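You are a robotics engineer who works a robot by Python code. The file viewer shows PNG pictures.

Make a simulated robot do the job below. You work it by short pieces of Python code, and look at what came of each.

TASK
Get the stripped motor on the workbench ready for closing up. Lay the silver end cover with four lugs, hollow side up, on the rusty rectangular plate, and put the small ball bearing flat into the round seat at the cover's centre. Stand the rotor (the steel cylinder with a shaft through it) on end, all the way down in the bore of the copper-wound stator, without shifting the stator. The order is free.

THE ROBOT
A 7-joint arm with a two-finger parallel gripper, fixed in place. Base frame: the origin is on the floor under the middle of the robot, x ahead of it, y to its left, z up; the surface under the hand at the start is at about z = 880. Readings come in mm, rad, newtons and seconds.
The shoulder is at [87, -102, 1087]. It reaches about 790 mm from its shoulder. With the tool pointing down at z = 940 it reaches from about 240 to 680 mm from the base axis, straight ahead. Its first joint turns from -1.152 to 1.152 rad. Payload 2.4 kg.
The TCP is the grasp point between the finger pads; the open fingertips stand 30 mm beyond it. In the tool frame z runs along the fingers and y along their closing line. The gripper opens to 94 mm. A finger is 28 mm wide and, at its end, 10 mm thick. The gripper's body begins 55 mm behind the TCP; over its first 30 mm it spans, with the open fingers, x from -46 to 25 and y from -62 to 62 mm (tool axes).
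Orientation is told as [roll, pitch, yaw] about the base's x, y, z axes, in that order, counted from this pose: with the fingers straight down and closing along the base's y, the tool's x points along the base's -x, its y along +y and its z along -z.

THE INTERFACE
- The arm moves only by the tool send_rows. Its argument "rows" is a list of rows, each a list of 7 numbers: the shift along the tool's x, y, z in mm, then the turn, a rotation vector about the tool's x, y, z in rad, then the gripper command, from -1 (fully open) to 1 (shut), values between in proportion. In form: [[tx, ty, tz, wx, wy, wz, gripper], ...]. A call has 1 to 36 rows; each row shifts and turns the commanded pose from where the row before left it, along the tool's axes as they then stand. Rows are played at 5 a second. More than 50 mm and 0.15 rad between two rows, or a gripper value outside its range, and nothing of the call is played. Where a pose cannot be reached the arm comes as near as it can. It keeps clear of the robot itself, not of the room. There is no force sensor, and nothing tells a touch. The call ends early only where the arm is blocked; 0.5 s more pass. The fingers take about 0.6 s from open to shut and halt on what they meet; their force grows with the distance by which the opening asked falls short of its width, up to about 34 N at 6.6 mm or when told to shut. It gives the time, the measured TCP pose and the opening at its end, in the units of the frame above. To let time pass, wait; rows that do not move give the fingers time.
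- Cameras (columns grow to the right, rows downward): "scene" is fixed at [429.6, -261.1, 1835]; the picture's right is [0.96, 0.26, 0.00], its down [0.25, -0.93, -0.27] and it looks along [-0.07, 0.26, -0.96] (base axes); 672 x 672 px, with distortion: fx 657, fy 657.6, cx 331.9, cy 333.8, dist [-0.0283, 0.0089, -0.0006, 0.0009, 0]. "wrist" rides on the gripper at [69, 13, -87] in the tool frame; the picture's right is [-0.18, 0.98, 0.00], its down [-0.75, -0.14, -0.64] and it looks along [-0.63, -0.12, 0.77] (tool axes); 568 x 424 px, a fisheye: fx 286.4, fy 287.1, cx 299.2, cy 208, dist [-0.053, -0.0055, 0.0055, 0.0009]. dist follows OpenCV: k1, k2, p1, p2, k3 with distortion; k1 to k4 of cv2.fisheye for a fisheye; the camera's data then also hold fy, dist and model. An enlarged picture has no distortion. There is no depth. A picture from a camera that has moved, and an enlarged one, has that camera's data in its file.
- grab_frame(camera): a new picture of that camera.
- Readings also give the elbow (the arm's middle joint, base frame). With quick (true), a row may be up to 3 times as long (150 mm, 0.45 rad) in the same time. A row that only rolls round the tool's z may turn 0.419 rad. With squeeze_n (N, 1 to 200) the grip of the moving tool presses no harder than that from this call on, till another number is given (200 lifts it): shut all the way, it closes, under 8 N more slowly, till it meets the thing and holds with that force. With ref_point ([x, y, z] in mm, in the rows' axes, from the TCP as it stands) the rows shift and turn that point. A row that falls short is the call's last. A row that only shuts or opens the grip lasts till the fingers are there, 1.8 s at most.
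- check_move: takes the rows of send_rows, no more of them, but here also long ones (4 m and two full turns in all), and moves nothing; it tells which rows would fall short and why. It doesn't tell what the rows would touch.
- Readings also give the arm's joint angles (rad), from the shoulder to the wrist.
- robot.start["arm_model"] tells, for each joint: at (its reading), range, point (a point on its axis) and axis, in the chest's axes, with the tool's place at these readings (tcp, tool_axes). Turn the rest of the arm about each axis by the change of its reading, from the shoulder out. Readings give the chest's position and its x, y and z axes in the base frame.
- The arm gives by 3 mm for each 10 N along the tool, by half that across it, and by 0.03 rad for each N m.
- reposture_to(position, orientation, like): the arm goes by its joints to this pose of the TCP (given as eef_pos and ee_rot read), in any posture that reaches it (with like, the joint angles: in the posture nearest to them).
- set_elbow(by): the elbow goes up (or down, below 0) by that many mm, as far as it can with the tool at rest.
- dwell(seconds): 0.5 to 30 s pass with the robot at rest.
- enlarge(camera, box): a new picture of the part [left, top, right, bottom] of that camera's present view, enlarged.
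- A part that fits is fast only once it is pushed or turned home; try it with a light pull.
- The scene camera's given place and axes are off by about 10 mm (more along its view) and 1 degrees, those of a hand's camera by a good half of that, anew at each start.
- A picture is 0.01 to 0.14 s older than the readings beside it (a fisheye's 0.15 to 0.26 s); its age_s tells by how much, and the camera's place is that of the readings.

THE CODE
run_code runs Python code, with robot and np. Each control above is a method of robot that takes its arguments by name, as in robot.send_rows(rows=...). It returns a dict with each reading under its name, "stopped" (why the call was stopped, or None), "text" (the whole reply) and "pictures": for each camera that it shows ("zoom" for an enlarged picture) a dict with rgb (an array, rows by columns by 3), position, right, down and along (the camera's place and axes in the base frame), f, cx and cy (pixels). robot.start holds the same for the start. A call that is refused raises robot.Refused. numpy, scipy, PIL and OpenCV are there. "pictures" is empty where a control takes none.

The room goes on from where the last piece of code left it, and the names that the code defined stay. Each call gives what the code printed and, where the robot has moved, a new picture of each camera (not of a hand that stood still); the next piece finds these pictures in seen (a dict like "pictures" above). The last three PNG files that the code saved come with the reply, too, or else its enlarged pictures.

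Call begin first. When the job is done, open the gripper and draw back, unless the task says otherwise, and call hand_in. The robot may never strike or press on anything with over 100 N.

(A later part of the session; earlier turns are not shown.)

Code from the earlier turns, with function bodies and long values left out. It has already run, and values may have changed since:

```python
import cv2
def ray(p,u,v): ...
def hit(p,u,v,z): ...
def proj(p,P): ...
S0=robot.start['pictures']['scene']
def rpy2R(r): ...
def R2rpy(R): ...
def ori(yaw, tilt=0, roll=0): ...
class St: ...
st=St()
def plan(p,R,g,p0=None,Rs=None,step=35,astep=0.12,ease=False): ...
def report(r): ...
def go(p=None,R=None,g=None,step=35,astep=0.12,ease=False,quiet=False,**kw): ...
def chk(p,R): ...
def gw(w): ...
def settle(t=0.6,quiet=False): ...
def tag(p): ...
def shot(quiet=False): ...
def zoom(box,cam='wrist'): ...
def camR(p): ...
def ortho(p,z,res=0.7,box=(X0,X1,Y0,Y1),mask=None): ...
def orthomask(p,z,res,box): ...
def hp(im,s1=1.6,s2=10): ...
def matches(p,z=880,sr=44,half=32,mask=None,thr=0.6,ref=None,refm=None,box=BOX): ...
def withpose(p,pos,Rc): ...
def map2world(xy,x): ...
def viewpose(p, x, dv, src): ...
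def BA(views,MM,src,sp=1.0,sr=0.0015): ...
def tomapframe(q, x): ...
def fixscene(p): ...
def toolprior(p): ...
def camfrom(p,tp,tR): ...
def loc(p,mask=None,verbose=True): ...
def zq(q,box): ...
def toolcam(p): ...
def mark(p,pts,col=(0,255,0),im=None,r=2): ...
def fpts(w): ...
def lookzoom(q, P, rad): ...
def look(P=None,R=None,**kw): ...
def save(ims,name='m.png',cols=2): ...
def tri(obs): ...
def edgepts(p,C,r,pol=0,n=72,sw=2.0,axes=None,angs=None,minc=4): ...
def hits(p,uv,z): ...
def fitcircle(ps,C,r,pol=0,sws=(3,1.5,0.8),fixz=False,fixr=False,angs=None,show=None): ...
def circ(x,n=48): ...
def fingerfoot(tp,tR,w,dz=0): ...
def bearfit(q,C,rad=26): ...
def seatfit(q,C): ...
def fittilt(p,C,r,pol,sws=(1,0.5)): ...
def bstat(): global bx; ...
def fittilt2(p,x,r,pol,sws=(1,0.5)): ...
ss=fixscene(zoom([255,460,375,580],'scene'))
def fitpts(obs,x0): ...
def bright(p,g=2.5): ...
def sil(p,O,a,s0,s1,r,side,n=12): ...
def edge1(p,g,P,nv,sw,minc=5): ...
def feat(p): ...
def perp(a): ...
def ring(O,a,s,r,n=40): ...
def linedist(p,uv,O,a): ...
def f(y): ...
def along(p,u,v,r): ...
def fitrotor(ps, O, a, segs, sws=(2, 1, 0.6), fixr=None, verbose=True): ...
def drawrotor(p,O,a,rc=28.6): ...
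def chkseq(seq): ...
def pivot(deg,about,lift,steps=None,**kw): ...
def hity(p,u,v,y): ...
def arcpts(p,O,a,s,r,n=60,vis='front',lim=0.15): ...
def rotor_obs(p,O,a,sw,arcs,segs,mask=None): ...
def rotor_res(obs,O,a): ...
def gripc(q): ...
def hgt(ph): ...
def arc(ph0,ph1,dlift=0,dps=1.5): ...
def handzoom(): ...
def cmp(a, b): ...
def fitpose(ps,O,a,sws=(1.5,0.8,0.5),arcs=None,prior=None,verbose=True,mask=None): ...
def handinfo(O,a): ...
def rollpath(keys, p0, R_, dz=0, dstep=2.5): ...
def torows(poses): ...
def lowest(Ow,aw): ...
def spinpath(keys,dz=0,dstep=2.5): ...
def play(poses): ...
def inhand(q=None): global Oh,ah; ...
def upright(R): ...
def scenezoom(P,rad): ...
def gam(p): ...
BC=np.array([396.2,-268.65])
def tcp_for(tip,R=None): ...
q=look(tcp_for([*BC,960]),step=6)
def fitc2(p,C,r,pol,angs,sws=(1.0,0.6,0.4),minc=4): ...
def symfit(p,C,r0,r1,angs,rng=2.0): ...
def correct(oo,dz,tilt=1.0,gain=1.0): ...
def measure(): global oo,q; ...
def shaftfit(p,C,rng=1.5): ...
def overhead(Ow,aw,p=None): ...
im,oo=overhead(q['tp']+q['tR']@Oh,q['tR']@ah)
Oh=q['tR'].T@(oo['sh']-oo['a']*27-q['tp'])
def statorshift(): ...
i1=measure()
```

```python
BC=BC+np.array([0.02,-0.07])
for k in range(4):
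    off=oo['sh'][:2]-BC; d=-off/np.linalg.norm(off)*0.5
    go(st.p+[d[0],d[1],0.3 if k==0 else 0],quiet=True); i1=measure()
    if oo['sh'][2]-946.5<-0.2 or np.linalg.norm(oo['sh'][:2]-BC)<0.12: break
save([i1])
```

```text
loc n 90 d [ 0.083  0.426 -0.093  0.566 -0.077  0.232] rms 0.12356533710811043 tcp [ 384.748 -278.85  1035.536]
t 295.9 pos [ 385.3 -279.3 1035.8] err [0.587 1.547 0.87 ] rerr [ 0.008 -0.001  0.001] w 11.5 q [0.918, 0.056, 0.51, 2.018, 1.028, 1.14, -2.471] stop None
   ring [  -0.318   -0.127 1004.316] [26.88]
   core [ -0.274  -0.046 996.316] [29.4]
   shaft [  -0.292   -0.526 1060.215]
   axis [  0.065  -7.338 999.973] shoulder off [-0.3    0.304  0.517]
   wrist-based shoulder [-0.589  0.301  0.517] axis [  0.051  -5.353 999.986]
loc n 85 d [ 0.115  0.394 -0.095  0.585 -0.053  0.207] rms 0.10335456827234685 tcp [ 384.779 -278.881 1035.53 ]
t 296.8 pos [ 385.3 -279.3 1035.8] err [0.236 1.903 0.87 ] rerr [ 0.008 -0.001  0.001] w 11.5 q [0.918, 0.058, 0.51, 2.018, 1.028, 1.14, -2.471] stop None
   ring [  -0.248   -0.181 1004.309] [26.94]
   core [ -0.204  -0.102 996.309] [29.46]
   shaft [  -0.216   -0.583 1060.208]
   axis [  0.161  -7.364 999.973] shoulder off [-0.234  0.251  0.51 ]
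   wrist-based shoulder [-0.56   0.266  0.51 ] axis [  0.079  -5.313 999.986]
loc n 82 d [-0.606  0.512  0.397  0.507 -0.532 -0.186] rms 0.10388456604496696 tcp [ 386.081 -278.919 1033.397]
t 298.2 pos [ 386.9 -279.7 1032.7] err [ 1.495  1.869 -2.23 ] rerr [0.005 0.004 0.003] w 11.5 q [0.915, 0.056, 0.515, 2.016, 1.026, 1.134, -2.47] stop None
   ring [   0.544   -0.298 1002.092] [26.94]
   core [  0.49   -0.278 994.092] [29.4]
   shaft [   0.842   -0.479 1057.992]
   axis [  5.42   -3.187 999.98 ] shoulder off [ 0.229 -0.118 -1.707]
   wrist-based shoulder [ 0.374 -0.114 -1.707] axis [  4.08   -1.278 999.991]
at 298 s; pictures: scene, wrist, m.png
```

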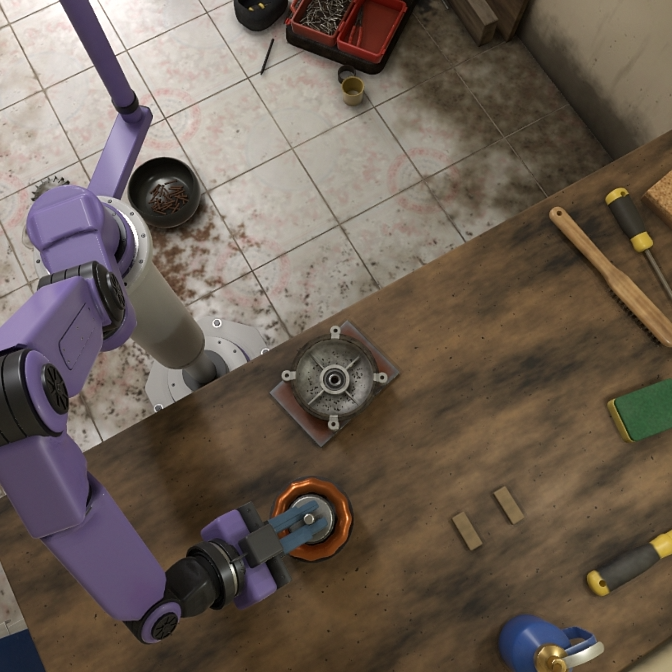

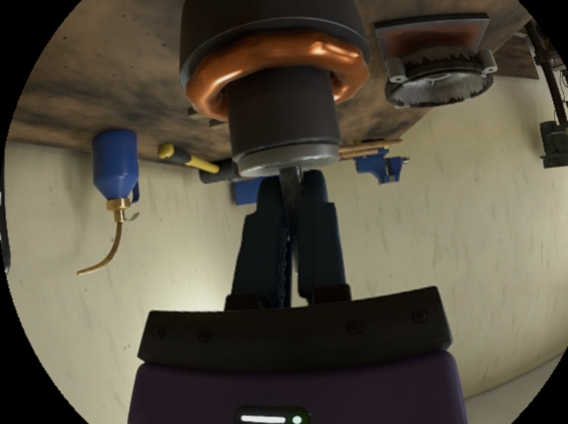

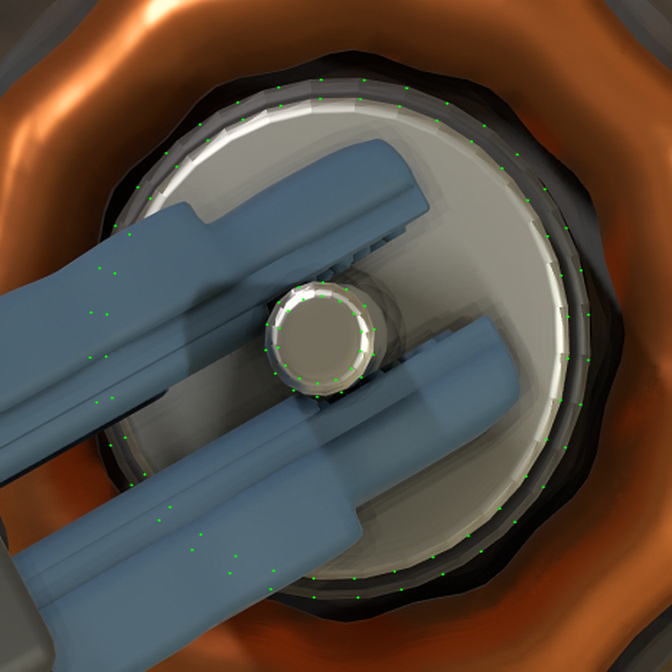

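```python
print(st.p)
go([384.6,-280.8,st.p[2]-4],step=1.5,quiet=True); i1=measure()
for k in range(5):
    lag=q['tp'][2]-st.p[2]; print('lag',lag)
    if lag>0.8: break
    a=oo['a']; d=-a[:2]*60*0.6
    go(st.p+[d[0],d[1],-5.5],step=1.5,quiet=True); i1=measure()
statorshift(); print('tip z',(q['tp']+q['tR']@Oh)[2],'lag',q['tp'][2]-st.p[2])
save([i1])
```

```text
[ 385.405 -281.569 1034.93 ]
loc n 86 d [ 0.118 -0.619 -0.056  0.096 -0.118 -0.602] rms 0.10345439789937182 tcp [ 385.833 -278.475 1029.824]
t 299.7 pos [ 385.9 -277.5 1029.9] err [ 1.3   3.3  -1.03] rerr [0.    0.001 0.001] w 11.5 q [0.913, 0.058, 0.52, 2.023, 1.035, 1.124, -2.485] stop None
   ring [  0.457   0.084 998.506] [26.94]
   core [  0.429   0.08  990.506] [29.4]
   shaft [   0.632    0.118 1054.406]
   axis [  3.164   0.607 999.995] shoulder off [ 0.274  0.05  -5.293]
   wrist-based shoulder [ 0.331  0.002 -5.293] axis [  1.907   2.286 999.996]
lag -1.1061887467521956
loc n 86 d [-0.724 -0.066 -0.576  0.508 -0.173  0.292] rms 0.11445319772563688 tcp [ 384.992 -279.057 1024.645]
t 301.5 pos [ 385.7 -279.7 1025.5] err [1.214 1.122 0.07 ] rerr [ 0.008 -0.004  0.003] w 11.5 q [0.916, 0.059, 0.539, 2.023, 1.044, 1.124, -2.508] stop None
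   ring [ -0.066  -0.392 993.437] [26.88]
   core [ -0.     -0.33  985.437] [29.4]
   shaft [  -0.197   -0.696 1049.336]
   axis [ -2.732  -5.588 999.981] shoulder off [  0.113  -0.063 -10.362]
   wrist-based shoulder [ -0.103  -0.056 -10.363] axis [ -2.697  -3.629 999.99 ]
lag -0.7848260233588462
loc n 81 d [-0.169 -0.572  0.24   0.123 -0.438 -0.51 ] rms 0.0951977827873419 tcp [ 385.444 -278.756 1019.21 ]
t 303.7 pos [ 385.6 -278.8 1019.8] err [ 1.016  1.821 -0.13 ] rerr [ 0.003 -0.002  0.005] w 11.5 q [0.913, 0.061, 0.552, 2.026, 1.049, 1.112, -2.522] stop None
   ring [ -0.02   -0.185 987.951] [26.88]
   core [  0.002  -0.158 979.951] [29.4]
   shaft [  -0.047   -0.325 1043.851]
   axis [ -0.63   -2.57  999.997] shoulder off [  0.025  -0.035 -15.849]
   wrist-based shoulder [  0.216  -0.066 -15.849] axis [ -1.253  -0.063 999.999]
lag -0.7192133864813286
loc n 77 d [-0.434  1.082 -0.384  0.56   0.198  1.153] rms 0.11088112162310834 tcp [ 385.675 -278.642 1013.986]
t 305.4 pos [ 386.2 -279.7 1014.4] err [ 1.593  0.828 -0.03 ] rerr [0.002 0.003 0.   ] w 11.5 q [0.911, 0.061, 0.567, 2.025, 1.052, 1.101, -2.529] stop None
   ring [  0.504  -0.123 982.663] [26.94]
   core [  0.465  -0.11  974.663] [29.4]
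   shaft [   0.778   -0.198 1038.563]
   axis [  4.895  -1.356 999.987] shoulder off [  0.224  -0.044 -21.136]
   wrist-based shoulder [ -0.051   0.024 -21.136] axis [  4.441   0.143 999.99 ]
lag -0.44326954998268775
loc n 80 d [ 0.252 -0.265 -0.227  0.208 -0.009 -0.374] rms 0.10851333825876577 tcp [ 385.029 -278.804 1008.272]
t 307.2 pos [ 384.8 -278.9 1008.4] err [ 0.369  1.579 -0.53 ] rerr [ 0.003 -0.002  0.003] w 11.5 q [0.911, 0.065, 0.583, 2.028, 1.063, 1.094, -2.555] stop None
   ring [  0.049  -0.112 977.006] [26.88]
   core [  0.073  -0.09  969.006] [29.4]
   shaft [   0.007   -0.19  1032.906]
   axis [ -0.896  -1.488 999.998] shoulder off [  0.109  -0.022 -26.794]
   wrist-based shoulder [ -0.23   -0.136 -26.794] axis [  -0.872    0.165 1000.   ]
lag -0.6575345332711322
loc n 80 d [ 0.394 -0.162  0.075 -0.17  -0.487  0.773] rms 0.09564660901637231 tcp [ 385.328 -278.538 1002.999]
t 309.0 pos [ 384.2 -278.9 1002.5] err [-0.263  1.526 -0.93 ] rerr [ 0.004 -0.003  0.001] w 11.5 q [0.909, 0.066, 0.597, 2.03, 1.072, 1.087, -2.571] stop None
   ring [ -0.069  -0.027 971.738] [26.94]
   core [ -0.016  -0.001 963.738] [29.4]
   shaft [  -0.133   -0.072 1027.638]
   axis [ -1.51   -0.961 999.998] shoulder off [  0.038   0.037 -32.062]
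   wrist-based shoulder [  0.155   0.081 -32.062] axis [ -1.679   0.544 999.998]
stator shift [ 0.007 -0.016 -0.012] outer centre - BC [ 0.011 -0.019]
tip z 887.43784991798 lag -0.43109734105985353
at 309 s; pictures: scene, wrist, m.png
```

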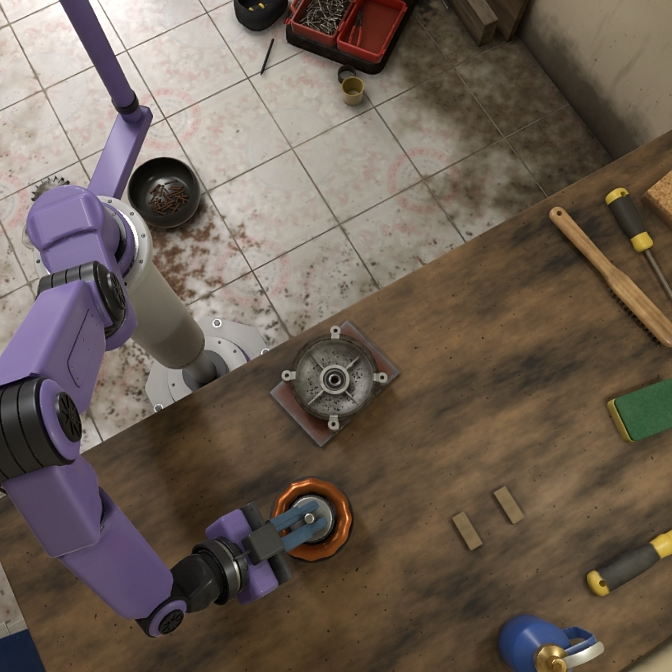

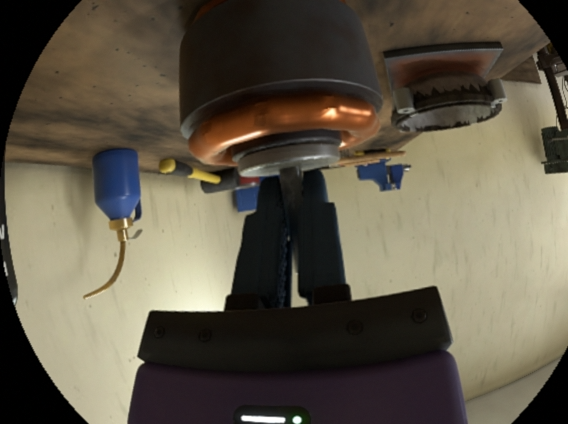

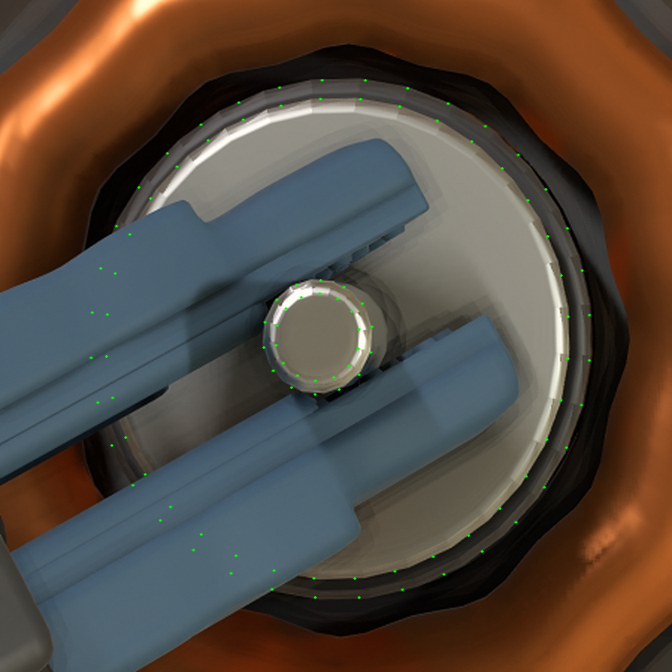

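```python
for dz in (-4.5,-2,-1.5,-1.5,-1.5):
    q=look(st.p+[0,0,dz],step=1.0); lag=q['tp'][2]-st.p[2]
    print('tip z',(q['tp']+q['tR']@Oh)[2].round(2),'lag',lag.round(2))
    if lag>1.2: break
report(st.last)
```

```text
loc n 83 d [ 0.378  0.011  0.208 -0.157 -0.45   0.519] rms 0.08700198363873214 tcp [ 385.383 -278.665  998.309]
tip z 882.76 lag -0.62
loc n 83 d [-0.162 -0.008 -0.024 -0.025 -0.637  0.159] rms 0.08166212740423319 tcp [ 385.419 -278.602  997.278]
tip z 881.73 lag 0.35
loc n 84 d [-0.099  0.141 -0.764  0.39  -0.209  0.006] rms 0.10904852846299369 tcp [ 385.235 -278.81   997.263]
tip z 881.74 lag 1.83
t 314.5 pos [ 385.7 -279.3  997.7] err [1.237 1.126 2.27 ] rerr [ 0.005 -0.005  0.001] w 11.5 q [0.909, 0.068, 0.616, 2.028, 1.079, 1.082, -2.59] stop None
at 315 s; pictures: scene, wrist
```

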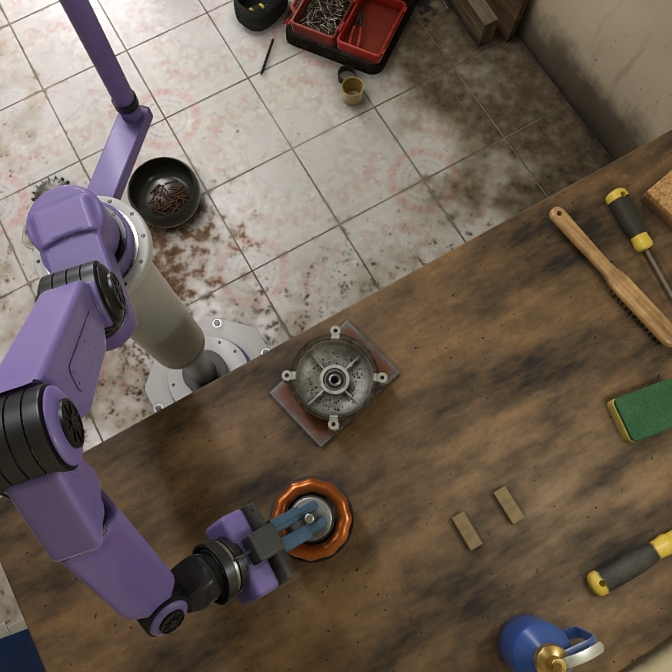

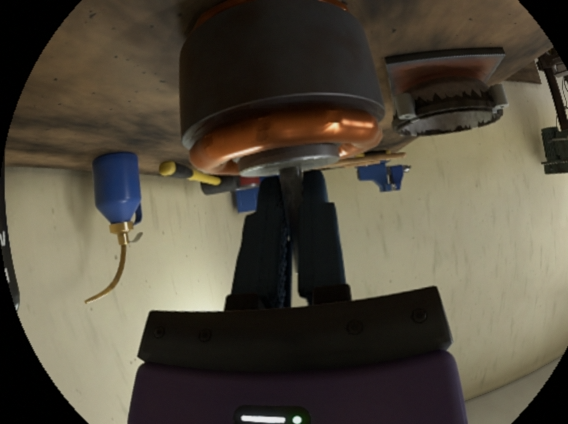

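```python
go(st.p+[0,0,1.8],quiet=True)
go(g=gw(32)); settle(0.6,True)
go(st.p-55*st.R[:,2]+[0,0,15],step=8,ease=True,quiet=True)
q=look(st.p+[0,0,20],g=-1); zf=lookzoom(q,np.r_[BC,975],65)
pf=statorshift()
Of=np.r_[BC,880.]; af=np.array([0,0,1.])
O5,a5,ob=fitpose([zf],Of+[0,0,1],af,arcs=[(76.3,29.3),(84,26.8),(139.7,5.8)],sws=(2,1,0.6)) if False else (None,None,None)
save([drawrotor(zf,Of,af,29.3),drawrotor(pf,Of,af,29.3)])
```

```text
t 315.9 pos [ 384.9 -279.3  997.8] err [0.437 1.126 0.57 ] rerr [-0.    -0.001 -0.   ] w 31.4 q [0.908, 0.068, 0.614, 2.03, 1.077, 1.075, -2.588] stop None
loc n 123 d [ 0.245 -0.406 -1.105  0.489  0.061 -0.283] rms 0.11418062917378893 tcp [ 353.419 -309.183 1065.44 ]
stator shift [ 0.022  0.009 -0.022] outer centre - BC [ 0.011 -0.019]
at 321 s; pictures: scene, wrist, m.png
```

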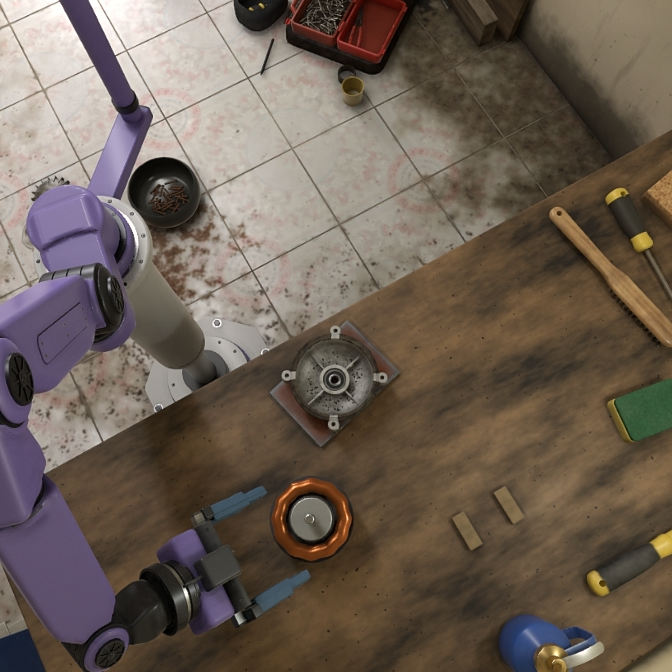

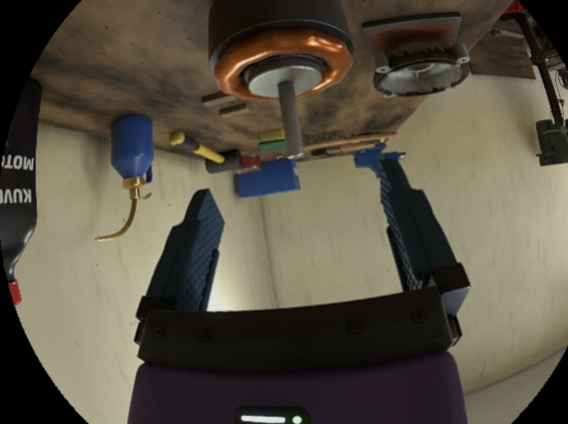

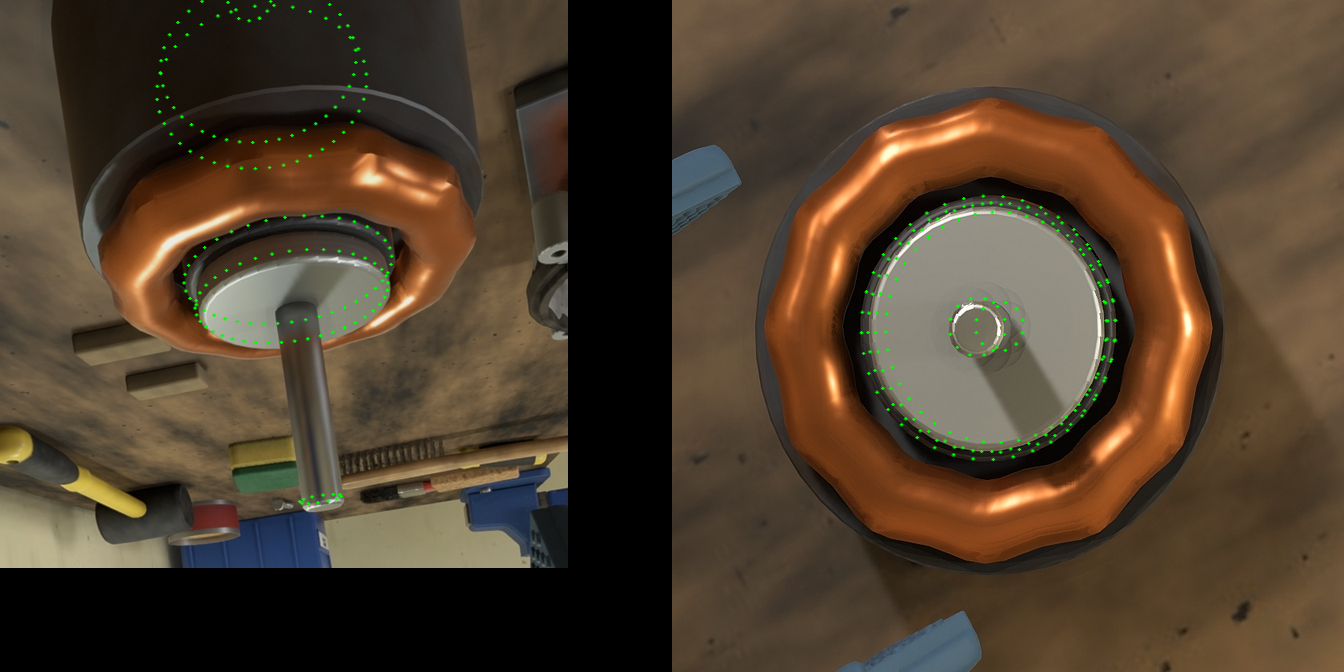

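```python
chkseq([(st.p+[0,0,60],st.R),([265,-206,1124],ori(0))])
go(st.p+[0,0,60],step=15,ease=True,quiet=True)
go([265,-206,1124],ori(0),ease=True); settle(2.0,True)
sf=robot.grab_frame(camera='scene')['pictures']['scene']
d=np.abs(cv2.GaussianBlur(sf['rgb'].astype(np.float32),(0,0),1)-cv2.GaussianBlur(S0['rgb'].astype(np.float32),(0,0),1)).max(2)
cf=fixscene(zoom([262,310,408,456],'scene')); pf=statorshift()
cz=scenezoom(np.array([374,-74,905.]),40)
x=fittilt2(cz,np.r_[374.3,-74,904,0,0],12.78,1,sws=(1.0,0.6))
save([np.dstack([np.clip(d*4,0,255)]*3).astype(np.uint8),cf,cz,pf])
```

```text
3 every row is in reach
t 326.3 pos [ 266.7 -203.8 1123.6] err [ 1.7  2.2 -0.4] rerr [ 0.     0.001 -0.006] w 93.7 q [0.442, 0.347, -0.258, 2.253, -0.002, 1.148, -0.782] stop None
stator shift [0.012 0.015 0.002] outer centre - BC [ 0.011 -0.019]
tilted circle [374.63  -74.231 900.651] tilt deg [ 0.524 -0.043] mad 0.019
at 328 s; pictures: scene, wrist, m.png
```

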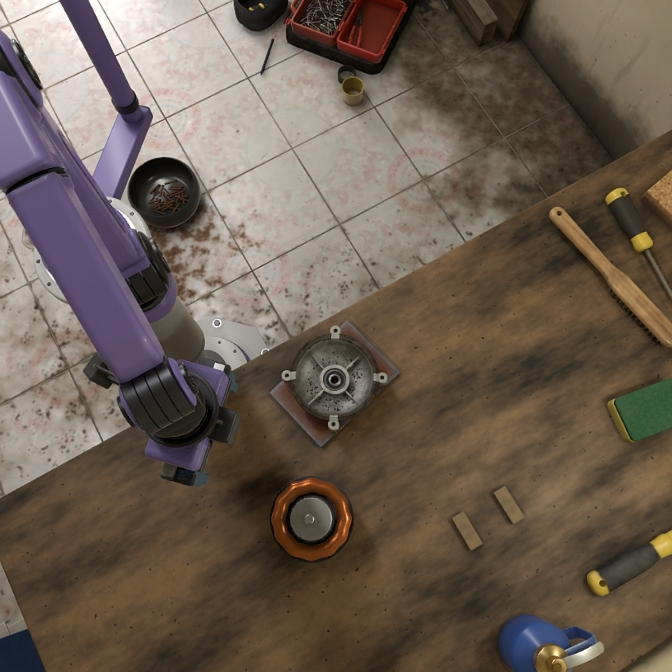

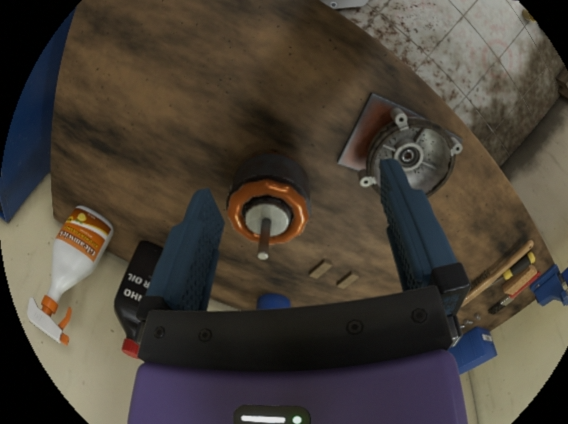

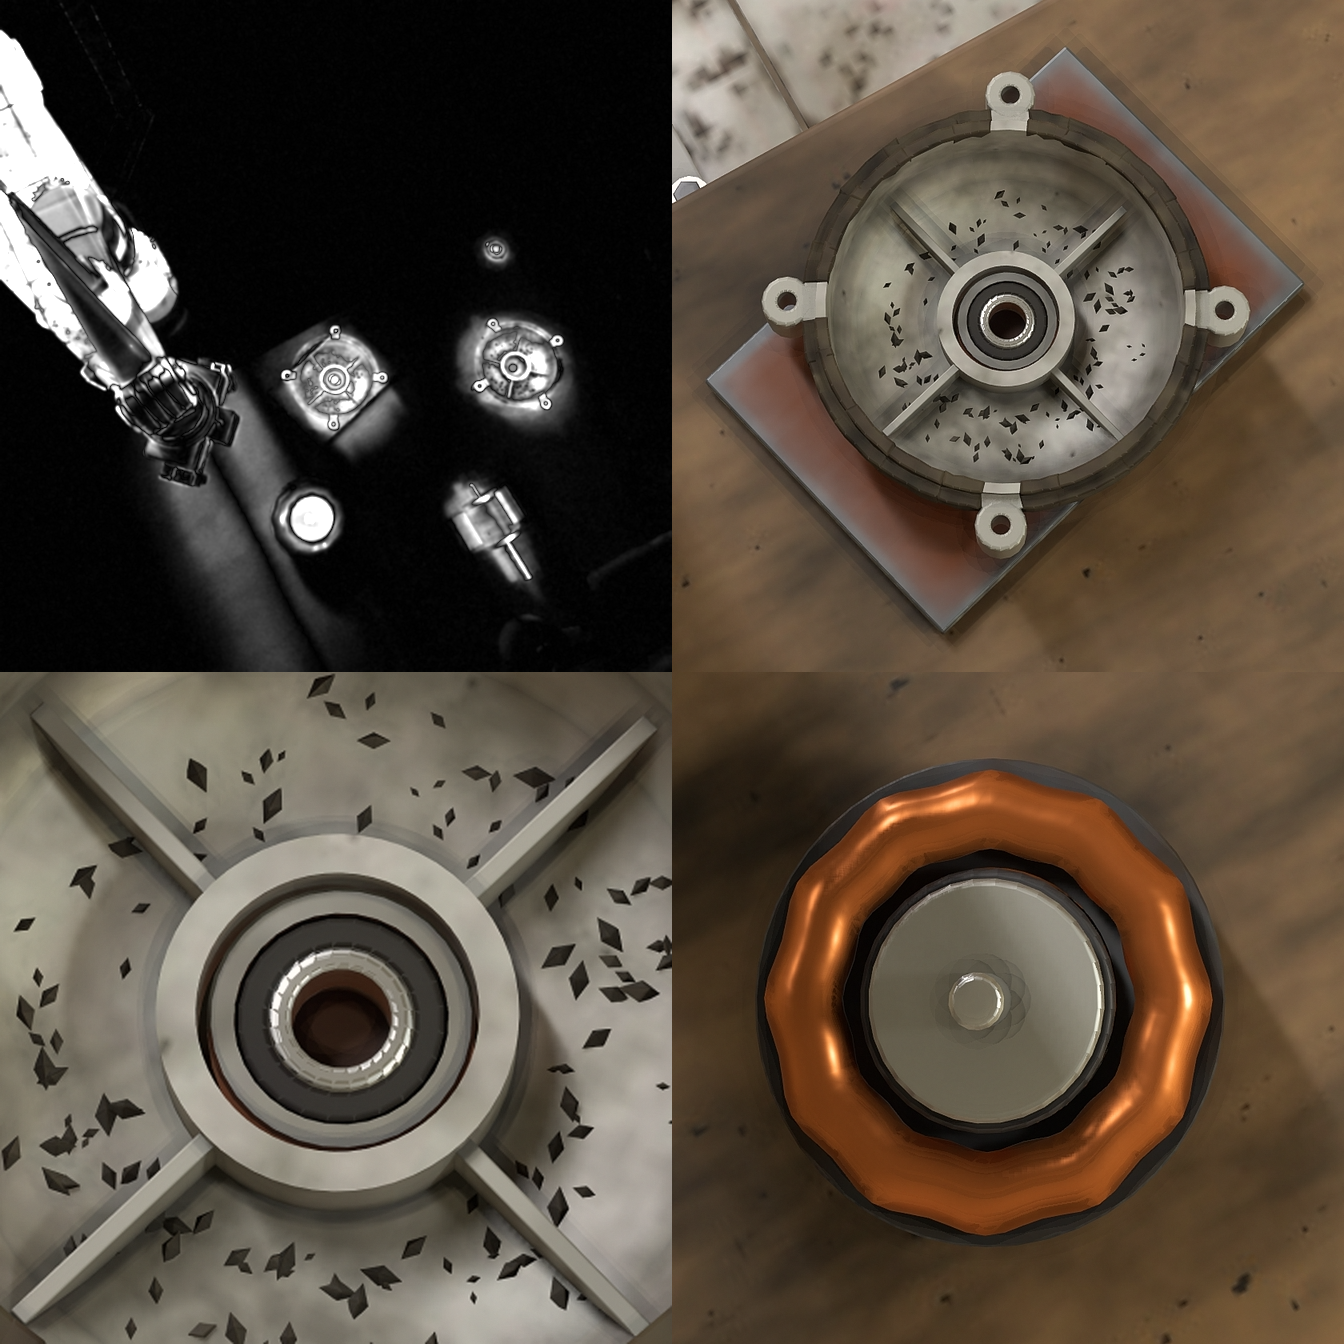

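Request:
hand_in()

```text
Handed in.
```

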